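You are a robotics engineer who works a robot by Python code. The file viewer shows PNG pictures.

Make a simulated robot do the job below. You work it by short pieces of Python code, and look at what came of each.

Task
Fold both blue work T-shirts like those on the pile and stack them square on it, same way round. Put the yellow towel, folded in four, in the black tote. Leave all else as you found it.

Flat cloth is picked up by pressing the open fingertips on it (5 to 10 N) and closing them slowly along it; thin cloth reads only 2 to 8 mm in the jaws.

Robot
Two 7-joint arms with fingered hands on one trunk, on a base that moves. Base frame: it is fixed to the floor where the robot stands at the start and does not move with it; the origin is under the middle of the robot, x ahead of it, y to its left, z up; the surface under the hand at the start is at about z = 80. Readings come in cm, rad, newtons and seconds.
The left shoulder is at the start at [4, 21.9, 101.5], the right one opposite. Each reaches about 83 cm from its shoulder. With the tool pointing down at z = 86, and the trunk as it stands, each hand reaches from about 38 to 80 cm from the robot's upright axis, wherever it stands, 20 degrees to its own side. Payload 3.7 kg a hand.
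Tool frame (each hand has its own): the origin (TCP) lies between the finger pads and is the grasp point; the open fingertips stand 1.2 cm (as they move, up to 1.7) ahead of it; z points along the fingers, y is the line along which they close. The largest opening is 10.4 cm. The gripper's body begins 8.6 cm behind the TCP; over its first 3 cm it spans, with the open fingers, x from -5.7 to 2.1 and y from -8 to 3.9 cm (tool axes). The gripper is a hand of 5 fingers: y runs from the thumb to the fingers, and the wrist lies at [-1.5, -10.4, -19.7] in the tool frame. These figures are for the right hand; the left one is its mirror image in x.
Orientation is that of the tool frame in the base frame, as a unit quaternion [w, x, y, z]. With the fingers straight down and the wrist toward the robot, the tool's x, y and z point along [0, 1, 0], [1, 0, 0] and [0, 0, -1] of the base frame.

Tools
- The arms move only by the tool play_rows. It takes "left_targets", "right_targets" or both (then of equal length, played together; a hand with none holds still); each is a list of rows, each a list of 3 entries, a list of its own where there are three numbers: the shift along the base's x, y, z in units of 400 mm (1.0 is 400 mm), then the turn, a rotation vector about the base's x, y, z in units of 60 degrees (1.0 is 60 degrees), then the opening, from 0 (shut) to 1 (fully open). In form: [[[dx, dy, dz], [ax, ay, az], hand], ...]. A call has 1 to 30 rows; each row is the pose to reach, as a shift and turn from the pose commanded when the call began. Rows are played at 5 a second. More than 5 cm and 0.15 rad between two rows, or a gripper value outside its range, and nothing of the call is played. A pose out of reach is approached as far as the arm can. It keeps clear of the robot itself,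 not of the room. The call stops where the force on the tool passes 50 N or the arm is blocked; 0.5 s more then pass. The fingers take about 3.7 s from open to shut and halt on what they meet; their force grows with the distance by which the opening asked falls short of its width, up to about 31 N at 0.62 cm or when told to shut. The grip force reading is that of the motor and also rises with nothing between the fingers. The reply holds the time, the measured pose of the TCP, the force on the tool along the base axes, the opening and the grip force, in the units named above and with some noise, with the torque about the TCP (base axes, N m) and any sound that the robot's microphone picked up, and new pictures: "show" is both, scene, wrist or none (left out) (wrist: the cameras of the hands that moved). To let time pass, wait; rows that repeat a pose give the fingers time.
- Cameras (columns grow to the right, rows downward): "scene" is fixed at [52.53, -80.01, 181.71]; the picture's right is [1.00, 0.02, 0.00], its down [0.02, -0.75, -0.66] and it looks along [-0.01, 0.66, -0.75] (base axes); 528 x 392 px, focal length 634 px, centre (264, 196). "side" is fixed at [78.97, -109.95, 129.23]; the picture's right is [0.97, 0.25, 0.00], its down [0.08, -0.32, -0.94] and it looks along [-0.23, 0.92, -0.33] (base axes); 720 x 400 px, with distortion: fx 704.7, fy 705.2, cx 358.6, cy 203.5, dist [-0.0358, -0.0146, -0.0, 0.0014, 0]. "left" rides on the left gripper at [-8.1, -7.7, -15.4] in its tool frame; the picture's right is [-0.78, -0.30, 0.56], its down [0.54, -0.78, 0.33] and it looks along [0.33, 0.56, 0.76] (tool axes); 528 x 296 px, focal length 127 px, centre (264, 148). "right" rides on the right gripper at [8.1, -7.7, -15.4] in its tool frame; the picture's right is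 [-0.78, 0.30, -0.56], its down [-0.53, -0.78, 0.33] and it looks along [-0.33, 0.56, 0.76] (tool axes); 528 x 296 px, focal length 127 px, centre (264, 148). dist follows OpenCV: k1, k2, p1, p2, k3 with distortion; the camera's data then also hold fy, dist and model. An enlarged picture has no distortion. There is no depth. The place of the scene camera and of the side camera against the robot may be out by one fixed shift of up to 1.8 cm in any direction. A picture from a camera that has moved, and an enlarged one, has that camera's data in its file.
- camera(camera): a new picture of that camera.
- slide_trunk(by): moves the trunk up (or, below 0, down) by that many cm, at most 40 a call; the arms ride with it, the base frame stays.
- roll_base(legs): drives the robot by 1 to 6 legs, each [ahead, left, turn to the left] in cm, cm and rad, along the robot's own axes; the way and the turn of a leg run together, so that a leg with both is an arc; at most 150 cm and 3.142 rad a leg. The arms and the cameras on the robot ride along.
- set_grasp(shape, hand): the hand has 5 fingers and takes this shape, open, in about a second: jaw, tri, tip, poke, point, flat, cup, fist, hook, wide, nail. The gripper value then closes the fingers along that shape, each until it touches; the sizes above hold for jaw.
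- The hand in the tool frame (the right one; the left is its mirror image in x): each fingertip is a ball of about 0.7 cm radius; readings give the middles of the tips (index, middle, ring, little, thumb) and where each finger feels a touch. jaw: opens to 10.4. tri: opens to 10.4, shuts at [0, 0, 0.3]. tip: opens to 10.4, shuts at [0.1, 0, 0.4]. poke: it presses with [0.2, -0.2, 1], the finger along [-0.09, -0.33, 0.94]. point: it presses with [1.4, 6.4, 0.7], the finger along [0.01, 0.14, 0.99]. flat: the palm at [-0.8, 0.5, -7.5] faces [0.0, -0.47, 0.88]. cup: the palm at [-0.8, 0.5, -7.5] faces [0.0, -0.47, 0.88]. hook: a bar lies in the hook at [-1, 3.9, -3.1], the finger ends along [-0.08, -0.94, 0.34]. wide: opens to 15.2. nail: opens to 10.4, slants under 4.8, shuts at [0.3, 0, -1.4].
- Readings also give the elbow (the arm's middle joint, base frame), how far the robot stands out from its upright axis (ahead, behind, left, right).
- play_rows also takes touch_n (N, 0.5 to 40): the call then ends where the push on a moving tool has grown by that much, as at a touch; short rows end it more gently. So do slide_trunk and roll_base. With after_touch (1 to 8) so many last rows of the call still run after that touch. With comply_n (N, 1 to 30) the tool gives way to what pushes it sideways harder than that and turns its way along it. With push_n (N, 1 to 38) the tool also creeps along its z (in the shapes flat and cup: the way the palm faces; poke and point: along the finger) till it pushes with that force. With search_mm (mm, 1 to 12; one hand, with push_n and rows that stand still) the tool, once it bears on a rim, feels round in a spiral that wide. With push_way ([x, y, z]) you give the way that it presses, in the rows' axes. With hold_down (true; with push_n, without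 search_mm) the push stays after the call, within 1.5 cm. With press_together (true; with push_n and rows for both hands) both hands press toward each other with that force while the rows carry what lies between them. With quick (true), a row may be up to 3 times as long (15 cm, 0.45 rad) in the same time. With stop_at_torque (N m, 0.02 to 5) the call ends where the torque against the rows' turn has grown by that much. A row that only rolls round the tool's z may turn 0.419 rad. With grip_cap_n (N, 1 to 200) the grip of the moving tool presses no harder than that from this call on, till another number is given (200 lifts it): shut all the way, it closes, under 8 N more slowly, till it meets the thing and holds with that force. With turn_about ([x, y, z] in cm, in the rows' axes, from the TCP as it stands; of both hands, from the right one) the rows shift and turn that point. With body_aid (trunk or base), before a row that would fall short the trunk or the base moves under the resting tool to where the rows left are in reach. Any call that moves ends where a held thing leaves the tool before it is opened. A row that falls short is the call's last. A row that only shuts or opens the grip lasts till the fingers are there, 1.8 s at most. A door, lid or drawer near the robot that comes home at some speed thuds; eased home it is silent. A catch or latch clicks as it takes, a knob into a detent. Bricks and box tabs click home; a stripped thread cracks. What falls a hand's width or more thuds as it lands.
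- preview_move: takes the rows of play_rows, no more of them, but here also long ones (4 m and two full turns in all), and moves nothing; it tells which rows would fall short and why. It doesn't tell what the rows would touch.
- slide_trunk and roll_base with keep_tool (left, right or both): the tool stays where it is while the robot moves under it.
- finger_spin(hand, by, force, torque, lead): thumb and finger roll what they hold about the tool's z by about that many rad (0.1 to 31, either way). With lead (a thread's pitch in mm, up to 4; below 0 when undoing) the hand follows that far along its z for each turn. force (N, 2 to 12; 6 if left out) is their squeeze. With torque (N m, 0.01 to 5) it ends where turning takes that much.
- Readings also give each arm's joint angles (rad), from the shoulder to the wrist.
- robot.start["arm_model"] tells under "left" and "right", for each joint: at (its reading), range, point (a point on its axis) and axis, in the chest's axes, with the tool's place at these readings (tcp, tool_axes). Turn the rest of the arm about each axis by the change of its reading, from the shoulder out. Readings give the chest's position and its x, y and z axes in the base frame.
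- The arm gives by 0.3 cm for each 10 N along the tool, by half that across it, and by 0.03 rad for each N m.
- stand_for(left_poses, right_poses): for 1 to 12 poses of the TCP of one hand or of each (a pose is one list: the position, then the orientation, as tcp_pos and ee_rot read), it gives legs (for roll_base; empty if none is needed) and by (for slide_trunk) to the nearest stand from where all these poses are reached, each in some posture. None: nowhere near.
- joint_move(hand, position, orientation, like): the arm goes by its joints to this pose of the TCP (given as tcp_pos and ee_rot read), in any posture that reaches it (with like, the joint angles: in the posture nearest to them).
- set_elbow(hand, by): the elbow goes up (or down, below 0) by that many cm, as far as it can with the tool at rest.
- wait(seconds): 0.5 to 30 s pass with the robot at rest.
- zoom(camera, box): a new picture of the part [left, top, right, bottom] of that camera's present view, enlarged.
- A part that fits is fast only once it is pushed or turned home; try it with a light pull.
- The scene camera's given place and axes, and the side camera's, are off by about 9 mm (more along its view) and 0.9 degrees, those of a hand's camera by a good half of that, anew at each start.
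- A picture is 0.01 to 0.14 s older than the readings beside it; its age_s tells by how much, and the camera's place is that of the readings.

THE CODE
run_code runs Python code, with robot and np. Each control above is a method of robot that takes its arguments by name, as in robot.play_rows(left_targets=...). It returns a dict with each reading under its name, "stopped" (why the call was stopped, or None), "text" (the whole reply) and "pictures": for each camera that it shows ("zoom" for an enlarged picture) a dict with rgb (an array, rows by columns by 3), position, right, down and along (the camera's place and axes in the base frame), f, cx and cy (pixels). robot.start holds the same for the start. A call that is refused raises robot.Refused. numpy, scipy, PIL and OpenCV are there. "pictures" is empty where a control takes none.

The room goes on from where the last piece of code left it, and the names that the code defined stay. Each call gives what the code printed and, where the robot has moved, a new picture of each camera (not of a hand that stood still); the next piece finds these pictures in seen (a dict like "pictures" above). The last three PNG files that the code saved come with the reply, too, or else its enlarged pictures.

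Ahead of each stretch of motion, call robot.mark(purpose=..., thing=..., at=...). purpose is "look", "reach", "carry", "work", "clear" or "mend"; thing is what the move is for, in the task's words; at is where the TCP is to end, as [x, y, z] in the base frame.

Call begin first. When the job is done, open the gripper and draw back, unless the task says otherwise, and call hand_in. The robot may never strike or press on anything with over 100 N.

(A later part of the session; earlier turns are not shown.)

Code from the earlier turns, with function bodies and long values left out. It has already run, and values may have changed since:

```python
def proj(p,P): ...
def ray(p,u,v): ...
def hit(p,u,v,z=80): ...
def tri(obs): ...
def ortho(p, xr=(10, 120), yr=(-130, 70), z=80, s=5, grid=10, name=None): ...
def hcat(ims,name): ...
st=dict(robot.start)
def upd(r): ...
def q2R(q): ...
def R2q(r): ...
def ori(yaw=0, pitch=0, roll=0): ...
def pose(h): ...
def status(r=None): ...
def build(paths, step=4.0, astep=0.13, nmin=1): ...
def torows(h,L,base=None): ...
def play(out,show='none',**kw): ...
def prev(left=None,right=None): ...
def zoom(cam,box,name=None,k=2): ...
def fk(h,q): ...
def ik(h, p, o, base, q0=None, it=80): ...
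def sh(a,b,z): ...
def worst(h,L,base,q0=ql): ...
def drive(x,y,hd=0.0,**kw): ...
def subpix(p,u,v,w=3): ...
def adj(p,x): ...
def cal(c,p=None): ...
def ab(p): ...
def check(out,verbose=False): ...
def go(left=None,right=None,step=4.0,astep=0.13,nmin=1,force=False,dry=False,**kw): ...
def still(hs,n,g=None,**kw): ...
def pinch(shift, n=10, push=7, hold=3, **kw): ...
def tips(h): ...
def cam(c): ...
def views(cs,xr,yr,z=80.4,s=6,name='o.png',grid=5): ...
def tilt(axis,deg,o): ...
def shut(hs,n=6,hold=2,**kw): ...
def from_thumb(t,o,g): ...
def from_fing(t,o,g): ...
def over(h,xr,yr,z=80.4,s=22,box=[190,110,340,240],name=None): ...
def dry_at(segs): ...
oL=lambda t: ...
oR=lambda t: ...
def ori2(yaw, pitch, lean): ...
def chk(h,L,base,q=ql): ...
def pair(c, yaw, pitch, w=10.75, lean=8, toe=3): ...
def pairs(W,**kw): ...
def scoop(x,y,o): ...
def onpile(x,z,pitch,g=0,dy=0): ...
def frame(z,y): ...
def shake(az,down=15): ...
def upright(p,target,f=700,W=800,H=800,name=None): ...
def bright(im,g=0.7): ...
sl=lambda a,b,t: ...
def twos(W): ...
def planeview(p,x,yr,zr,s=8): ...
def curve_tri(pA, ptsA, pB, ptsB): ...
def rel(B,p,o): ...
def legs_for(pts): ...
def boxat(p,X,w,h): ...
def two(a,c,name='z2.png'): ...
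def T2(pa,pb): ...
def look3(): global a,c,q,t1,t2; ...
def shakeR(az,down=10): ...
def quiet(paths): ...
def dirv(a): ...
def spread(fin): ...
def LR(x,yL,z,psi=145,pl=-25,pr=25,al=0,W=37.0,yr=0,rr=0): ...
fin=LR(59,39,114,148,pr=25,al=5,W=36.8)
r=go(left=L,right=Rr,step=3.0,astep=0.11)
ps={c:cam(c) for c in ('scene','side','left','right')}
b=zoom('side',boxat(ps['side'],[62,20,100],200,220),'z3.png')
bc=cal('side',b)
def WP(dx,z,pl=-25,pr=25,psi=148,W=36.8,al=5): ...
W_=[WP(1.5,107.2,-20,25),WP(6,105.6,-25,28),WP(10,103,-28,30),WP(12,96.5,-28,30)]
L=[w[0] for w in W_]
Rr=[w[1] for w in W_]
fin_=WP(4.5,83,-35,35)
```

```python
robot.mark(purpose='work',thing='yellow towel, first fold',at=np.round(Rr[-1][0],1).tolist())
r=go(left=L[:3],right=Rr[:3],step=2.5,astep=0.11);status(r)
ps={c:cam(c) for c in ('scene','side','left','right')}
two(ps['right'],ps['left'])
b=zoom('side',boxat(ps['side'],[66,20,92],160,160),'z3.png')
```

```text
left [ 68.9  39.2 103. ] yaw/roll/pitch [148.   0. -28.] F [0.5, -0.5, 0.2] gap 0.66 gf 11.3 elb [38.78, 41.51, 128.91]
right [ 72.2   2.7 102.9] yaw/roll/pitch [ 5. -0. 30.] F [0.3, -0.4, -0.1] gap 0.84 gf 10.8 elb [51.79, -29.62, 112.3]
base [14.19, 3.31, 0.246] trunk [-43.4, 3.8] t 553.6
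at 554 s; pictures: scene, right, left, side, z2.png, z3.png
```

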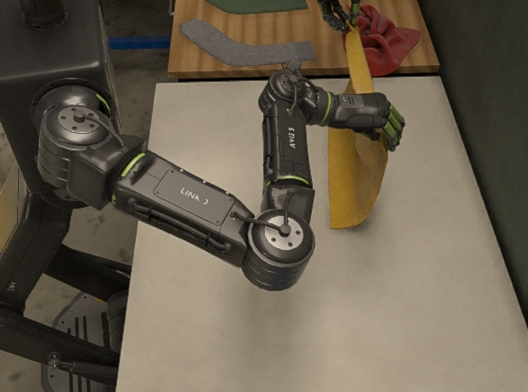

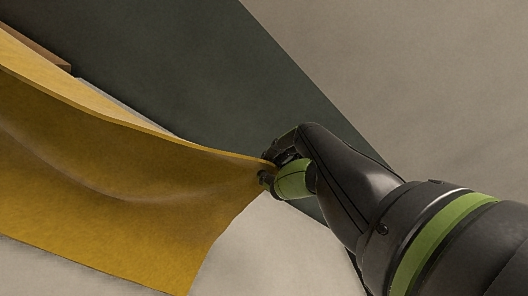

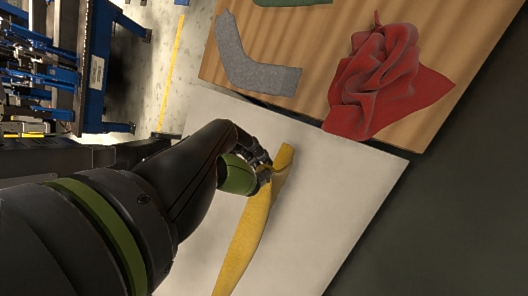

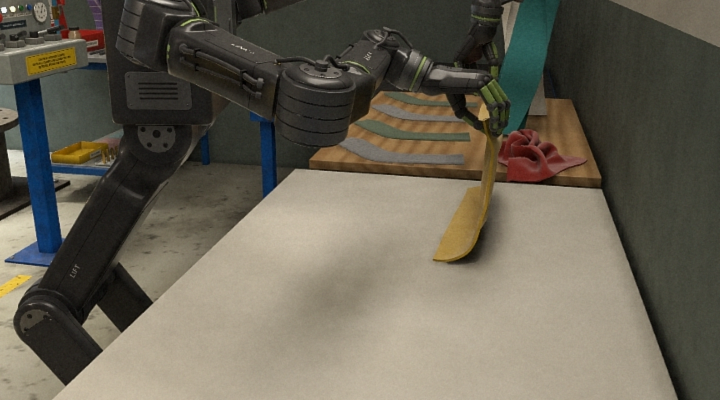

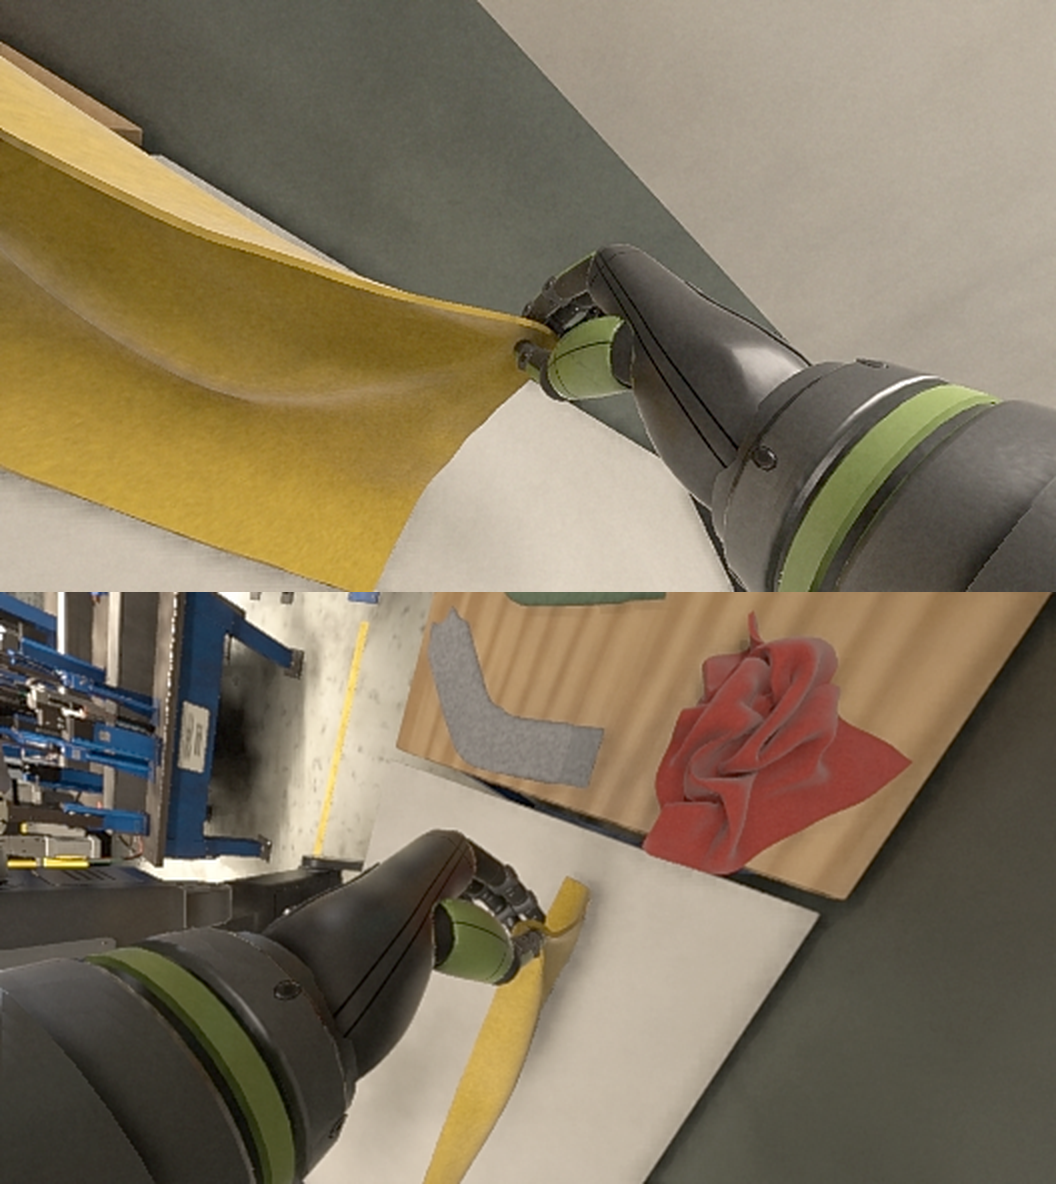

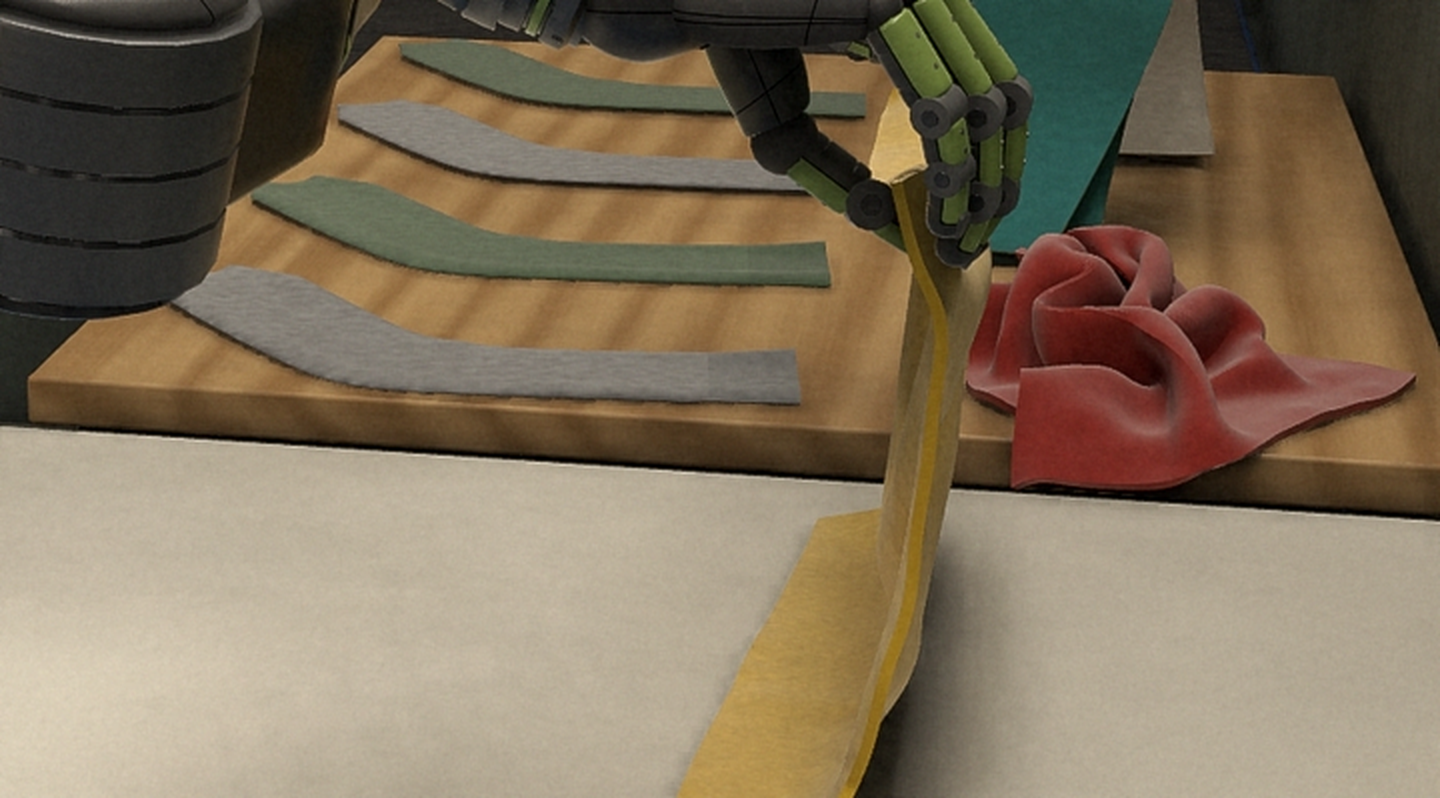

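```python
bc=cal('side',b)
print('A',hit(bc,818/2,518/2,80.5),hit(ps['left'],567/2,(877-592)/2,80.5))
print('G',hit(ps['scene'],331,229,80.5),hit(ps['side'],433,260,80.5))
print('edge',hit(ps['right'],0,235,80.5),hit(ps['right'],170,293,80.5))
a=zoom('scene',[300,120,420,250],'z1.png');ac=cal('scene',a)
```

```text
A [65.03891129 41.12533253 80.5       ] [64.87519191 41.54600703 80.5       ]
G [63.70271307 -0.36322896 80.5       ] [63.80728744 -0.37429438 80.5       ]
edge [64.7084672  23.38697798 80.5       ] [64.14879685  2.67461379 80.5       ]
at 554 s; pictures: z1.png
```

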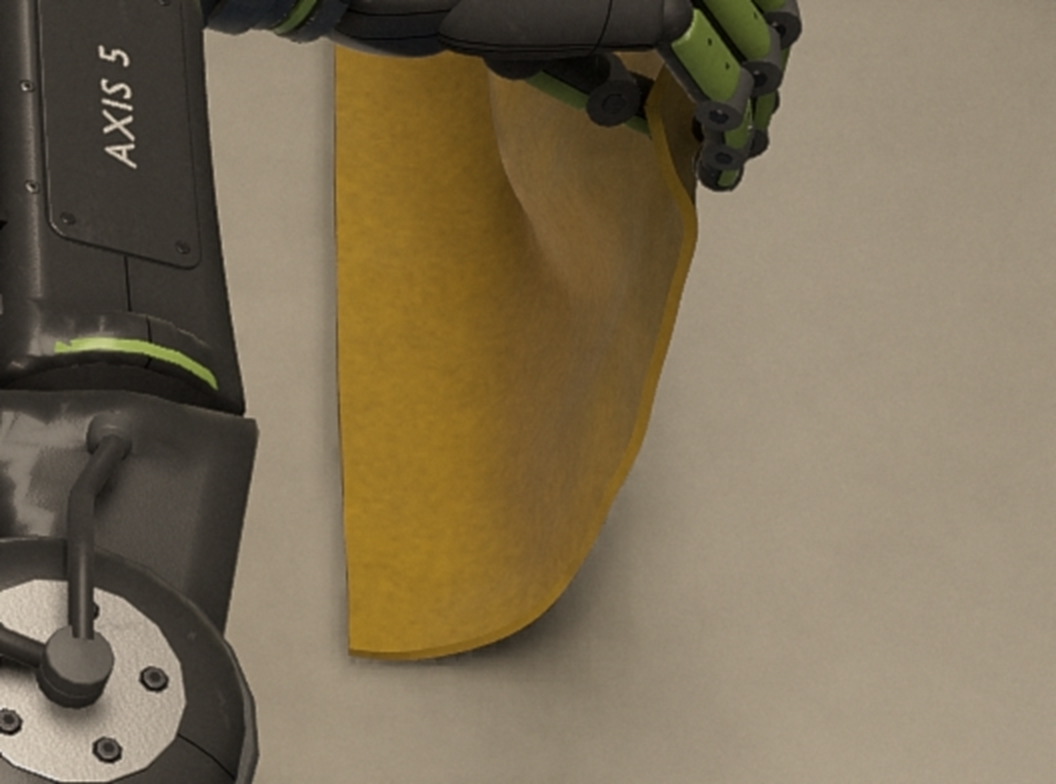

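```python
L=[([71,39.5,96],ori(148,-30),0),([68.3,39.6,87],ori(149,-36),0)]
Rr=[([72,2.6,96],ori(2,32),0),([67.8,2.4,87],ori(-1,38),0)]
print(quiet({'left':L+[([66.7,39.6,82.8],ori(149,-40),0)],'right':Rr+[([66,2.4,82.8],ori(-2,42),0)]})[1])
r=go(left=L,right=Rr,step=2.5,astep=0.11);status(r)
ps={c:cam(c) for c in ('scene','side','left','right')}
two(ps['right'],ps['left'])
b=zoom('side',[400,150,560,290],'z3.png');a=zoom('scene',[300,70,450,250],'z1.png')
```

```text
every row is in reach
left fingertips at the last pose, as now bent (base frame): [[66.5, 40.4, 81.9], [65.7, 38.9, 82.0], [64.8, 37.5, 82.4], [63.3, 36.6, 83.3], [67.0, 39.3, 83.0]]
right fingertips at the last pose, as now bent (base frame): [[66.9, 2.9, 83.3], [66.8, 1.2, 83.2], [66.4, -0.5, 83.2], [65.6, -2.0, 84.3], [65.7, 2.3, 82.6]]
left [68.3 39.6 87. ] yaw/roll/pitch [149.  -0. -36.] F [0.6, -0.6, 0.5] gap 0.66 gf 11.1 elb [38.3, 44.7, 121.7]
right [67.8  2.4 87.1] yaw/roll/pitch [-1.  0. 38.] F [0.5, 0.2, 0.1] gap 0.84 gf 11.6 elb [48.4, -27.51, 103.0]
base [14.19, 3.31, 0.246] trunk [-43.4, 3.8] t 555.9
at 556 s; pictures: scene, right, left, side, z2.png, z3.png, z1.png
```

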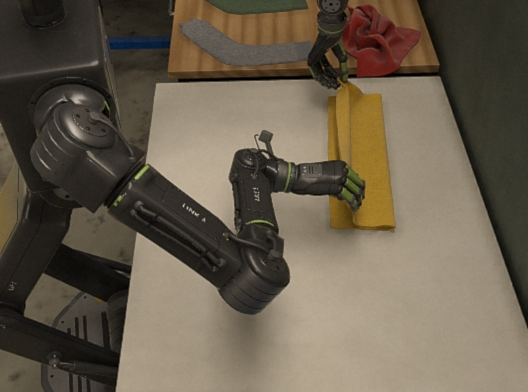

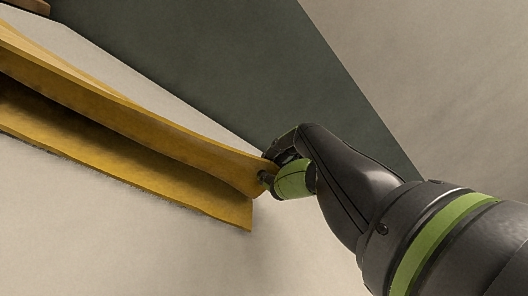

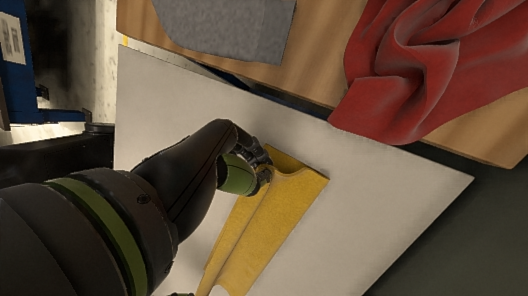

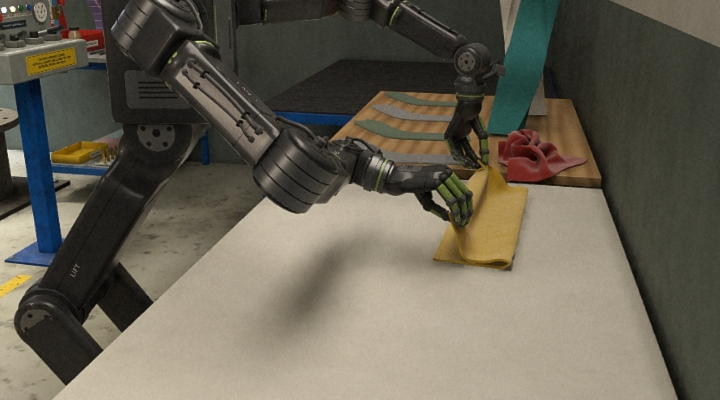

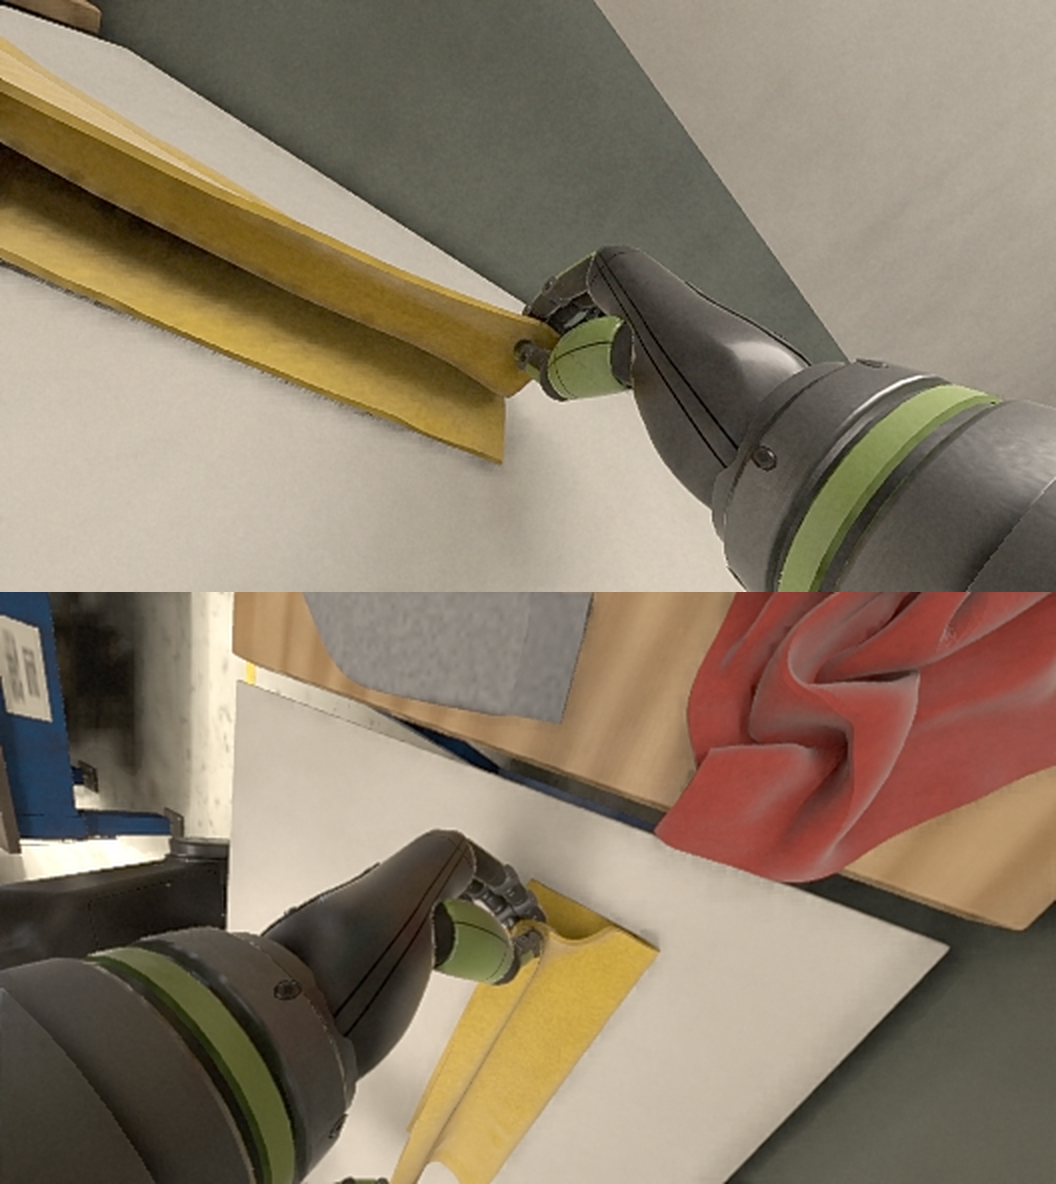

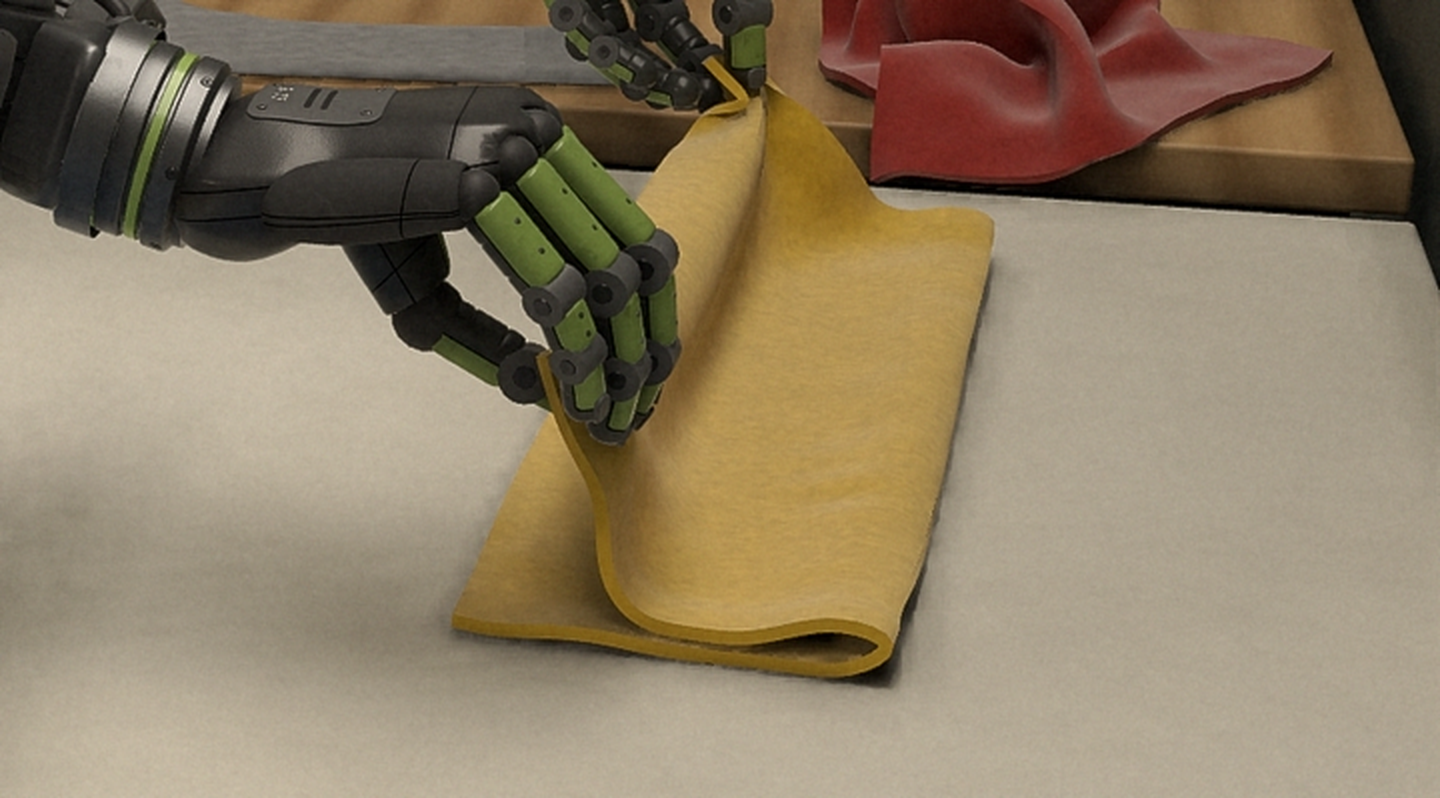

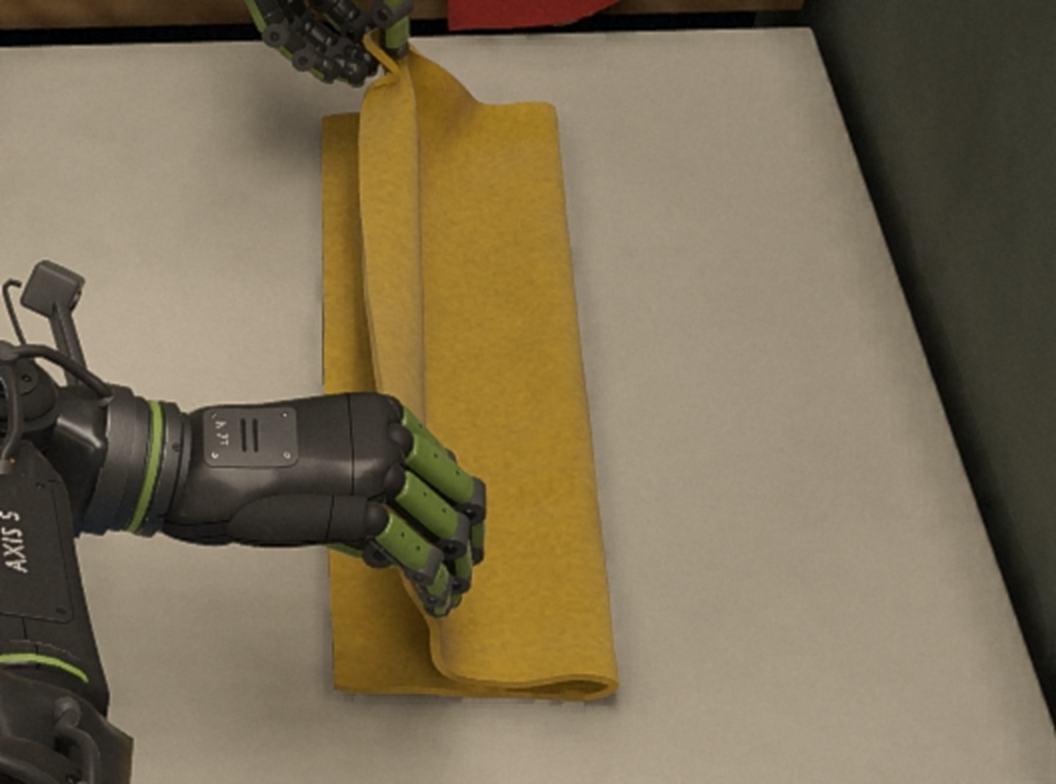

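```python
bc=cal('side',b);ac=cal('scene',a)
def hity(p,u,v,y):
    d=ray(p,u,v);return p['position']+d*(y-p['position'][1])/d[1]
low=[(453,623),(560,637),(700,655),(820,671),(865,667),(887,648)]
up=[(887,648),(870,630),(835,625),(760,636),(700,638),(650,628),(615,600),(602,550),(597,495),(565,430),(542,355)]
for nm,c in(('low',low),('up',up)):
    P=np.array([hity(bc,u/2,v/2,-0.5) for u,v in c]);print(nm,np.round(P[[0,-1]],1),np.linalg.norm(np.diff(P,axis=0),axis=1).sum())
print('A',hit(ac,322/2,117/2,80.6),'foldL',hit(ac,555/2,108/2,81.3),'G',hit(ac,335/2,686/2,80.6),'foldR',hit(ac,618/2,688/2,81.3))
zl=zoom('left',[230,130,340,200],'z1.png')
```

```text
low [[63.9 -0.5 80.6]
 [76.6 -0.5 81.3]] 13.11411532256502
up [[76.6 -0.5 81.3]
 [66.2 -0.5 89.4]] 16.51934305434148
A [65.21503406 41.04049967 80.6       ] foldL [78.27603691 41.00666312 81.3       ] G [ 6.36469661e+01 -5.35293700e-02  8.06000000e+01] foldR [76.67338792 -0.65323276 81.3       ]
at 556 s; pictures: z1.png
```

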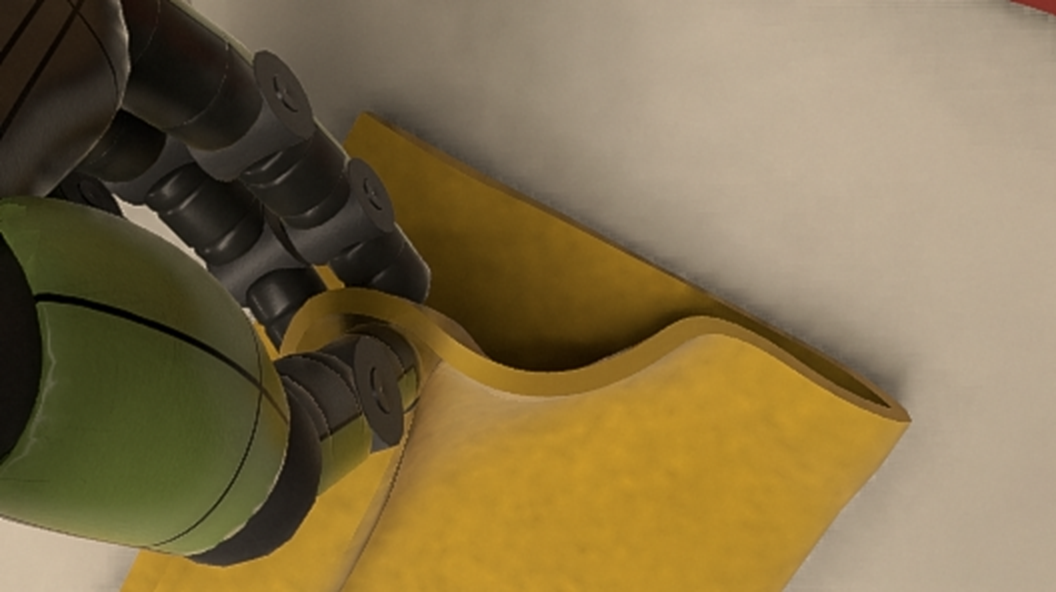

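```python
xL0,xR0=65.1,63.8
def FP(dx,h,pl=-40,pr=38): return ([xL0+dx-0.3,39.6,80+h],ori(149,pl),0),([xR0+dx,2.3,80+h],ori(-1,pr),0)
W_=[FP(7.5,12.6),FP(10.3,12.2,-42)]
L=[w[0] for w in W_];Rr=[w[1] for w in W_]
robot.mark(purpose='work',thing='yellow towel, first fold (even out the halves)',at=Rr[-1][0])
r=go(left=L,right=Rr,step=2.5,astep=0.11);status(r)
b=zoom('side',[400,150,560,290],'z3.png');a=zoom('scene',[300,70,450,250],'z1.png')
```

```text
left [75.1 39.6 92.2] yaw/roll/pitch [149.   0. -42.] F [0.9, -0.9, 0.6] gap 0.66 gf 10.5 elb [40.81, 40.78, 120.7]
right [74.1  2.3 92.2] yaw/roll/pitch [-1. -0. 38.] F [0.6, 0.3, 0.1] gap 0.84 gf 11.4 elb [50.3, -27.61, 106.29]
base [14.19, 3.31, 0.246] trunk [-43.4, 3.8] t 557.5
at 558 s; pictures: scene, right, left, side, z3.png, z1.png
```

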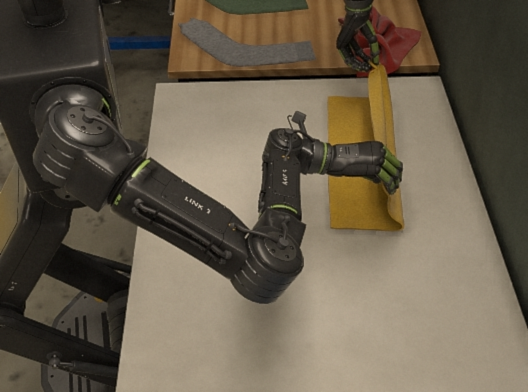

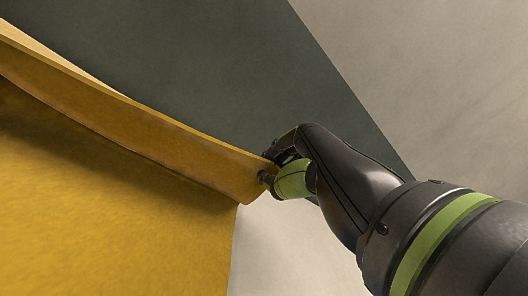

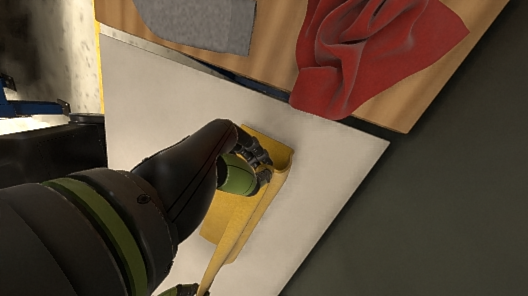

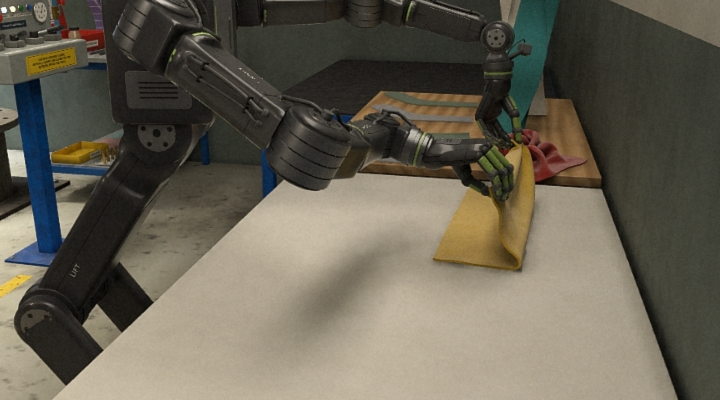

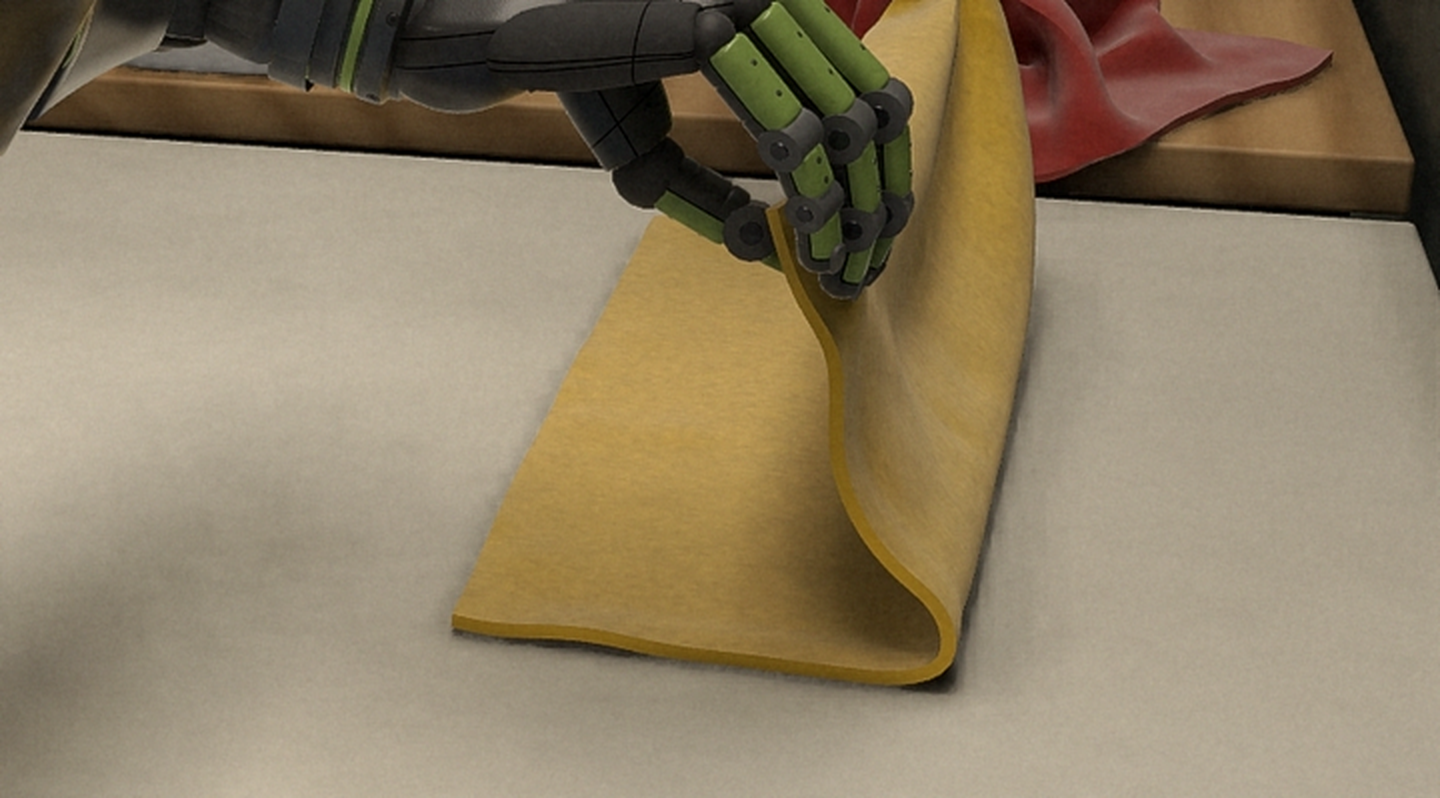

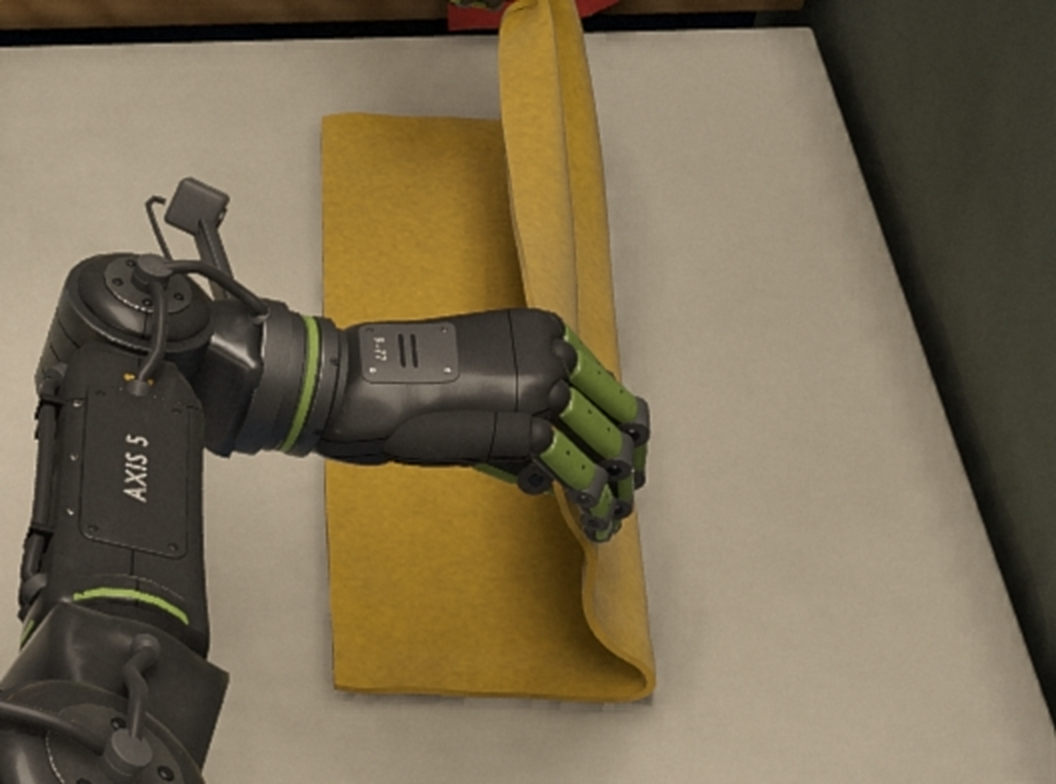

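```python
bc=cal('side',b);ac=cal('scene',a)
low=[(453,623),(560,634),(700,655),(820,671),(890,678),(925,673),(946,650),(947,635)]
up=[(947,635),(935,605),(885,555),(850,505),(837,450),(835,370),(822,330),(795,280),(772,210)]
for nm,c in(('low',low),('up',up)):
    P=np.array([hity(bc,u/2,v/2,-0.5) for u,v in c]);print(nm,np.round(P[[0,-1]],1),np.linalg.norm(np.diff(P,axis=0),axis=1).sum())
print('foldR',hit(ac,655/2,680/2,81.7),'fold',hit(ac,612/2,210/2,82.0))
pl_=cam('left');print(hit(pl_,293,152,81.5))
```

```text
low [[63.9 -0.5 80.6]
 [78.3 -0.5 81.9]] 15.393194970186494
up [[78.3 -0.5 81.9]
 [72.5 -0.5 94.4]] 14.173912702454995
foldR [78.34340728 -0.48858873 81.7       ] fold [80.23544131 31.65237617 82.        ]
[78.30533674 40.94777911 81.5       ]
at 558 s; pictures: none, as the robot has not moved
```

```python
W_=[FP(7.2,9.3,-42,38),FP(4.0,5.3,-42,40),FP(2.2,2.6,-42,42)]
L=[w[0] for w in W_];Rr=[w[1] for w in W_]
Rr[-1]=([xR0+2.2,2.3,82.2],ori(-1,42),0)
robot.mark(purpose='work',thing='yellow towel, first fold',at=Rr[-1][0])
r=go(left=L,right=Rr,step=2.5,astep=0.11);status(r)
ps={c:cam(c) for c in ('left','right')}
b=zoom('side',[400,150,560,290],'z3.png');a=zoom('scene',[300,70,450,250],'z1.png')
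two(zoom('right',[190,130,330,230]),zoom('left',[220,120,350,200]))
```

```text
left [67.  39.6 82.6] yaw/roll/pitch [149.   0. -42.] F [0.9, -0.5, 0.8] gap 0.66 gf 10.8 elb [36.81, 46.6, 119.49]
right [66.   2.3 82.2] yaw/roll/pitch [-1. -0. 42.] F [0.6, 0.4, 0.1] gap 0.84 gf 11.0 elb [46.78, -26.4, 100.19]
base [14.19, 3.31, 0.246] trunk [-43.4, 3.8] t 560.8
at 561 s; pictures: scene, right, left, side, z3.png, z1.png, z2.png
```

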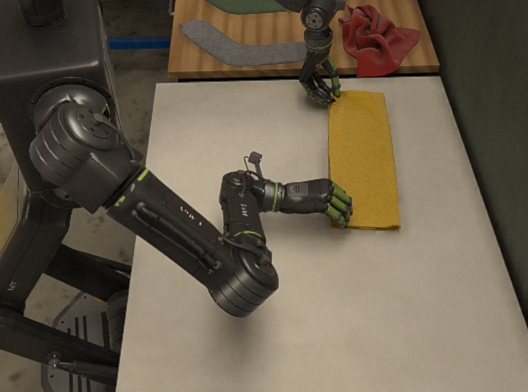

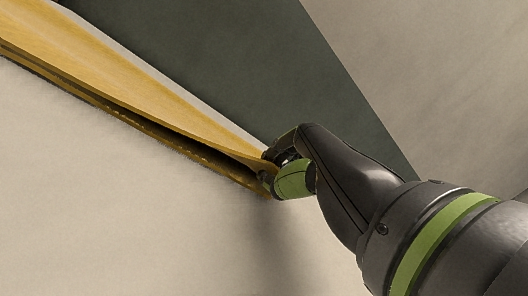

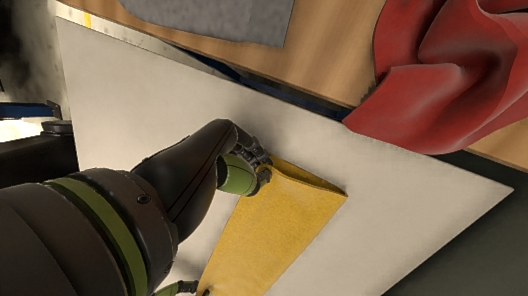

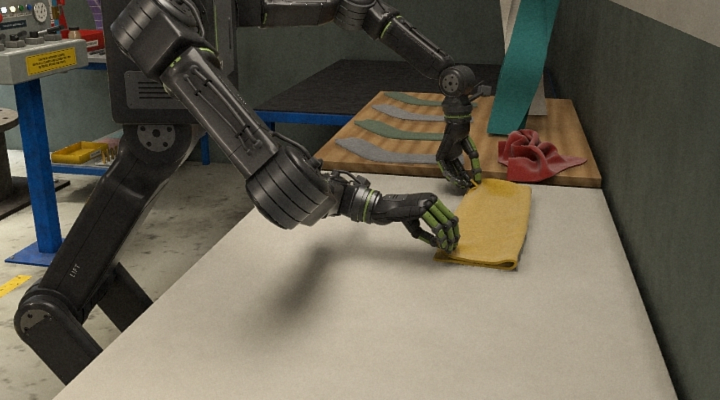

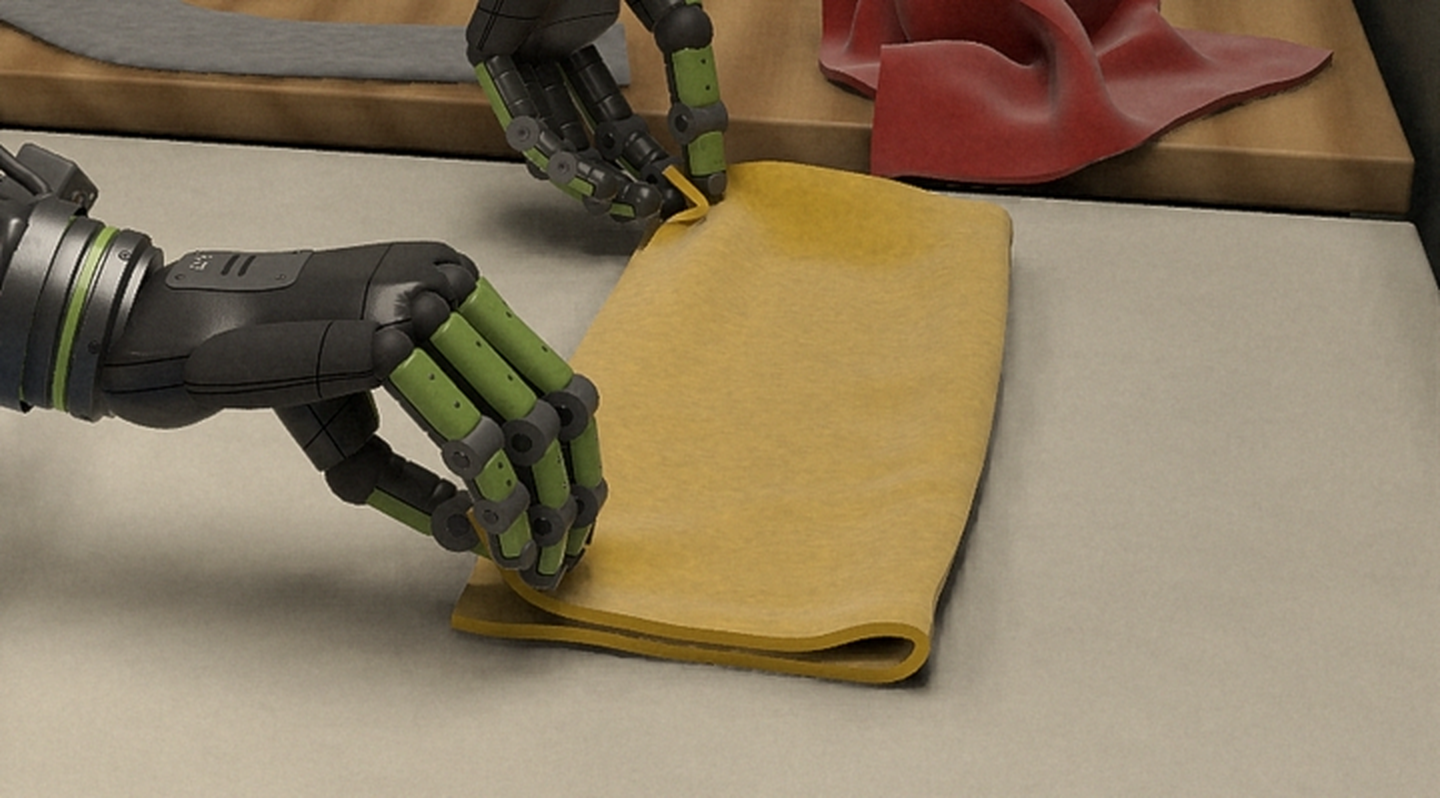

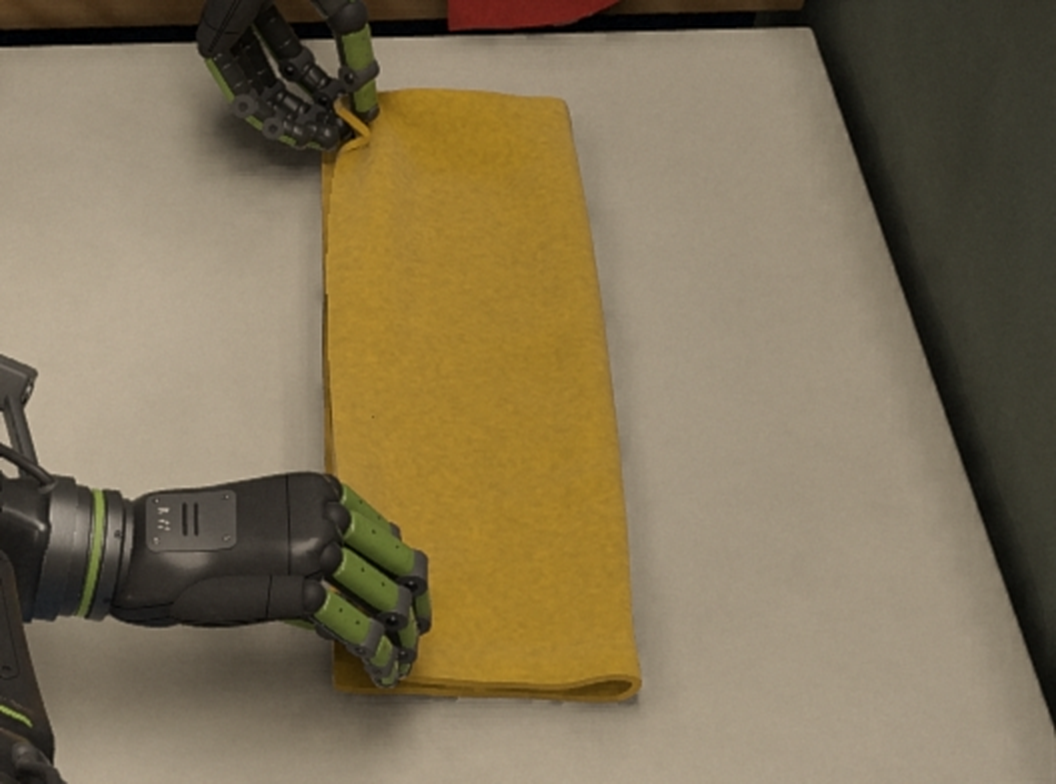

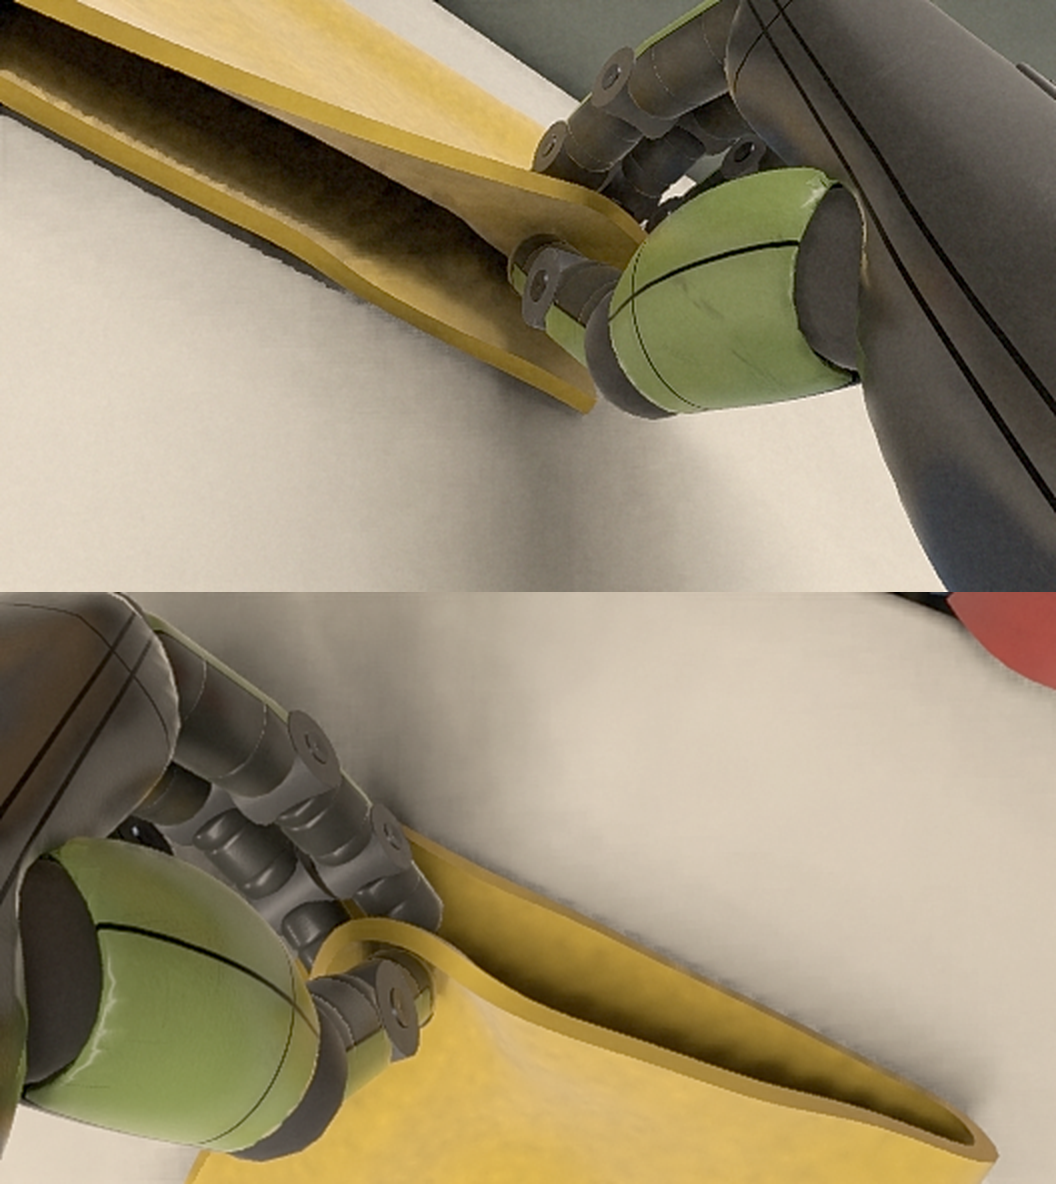

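```python
print(st['stands out'],st['chest position'])
bz=cal('side',zoom('side',[470,110,610,200],'z3.png'));az=cal('scene',zoom('scene',[320,0,450,95],'z1.png'))
```

```text
[62.0, 32.0, 44.0, 43.0] [14.66, 3.44, 119.64]
at 561 s; pictures: z3.png, z1.png
```

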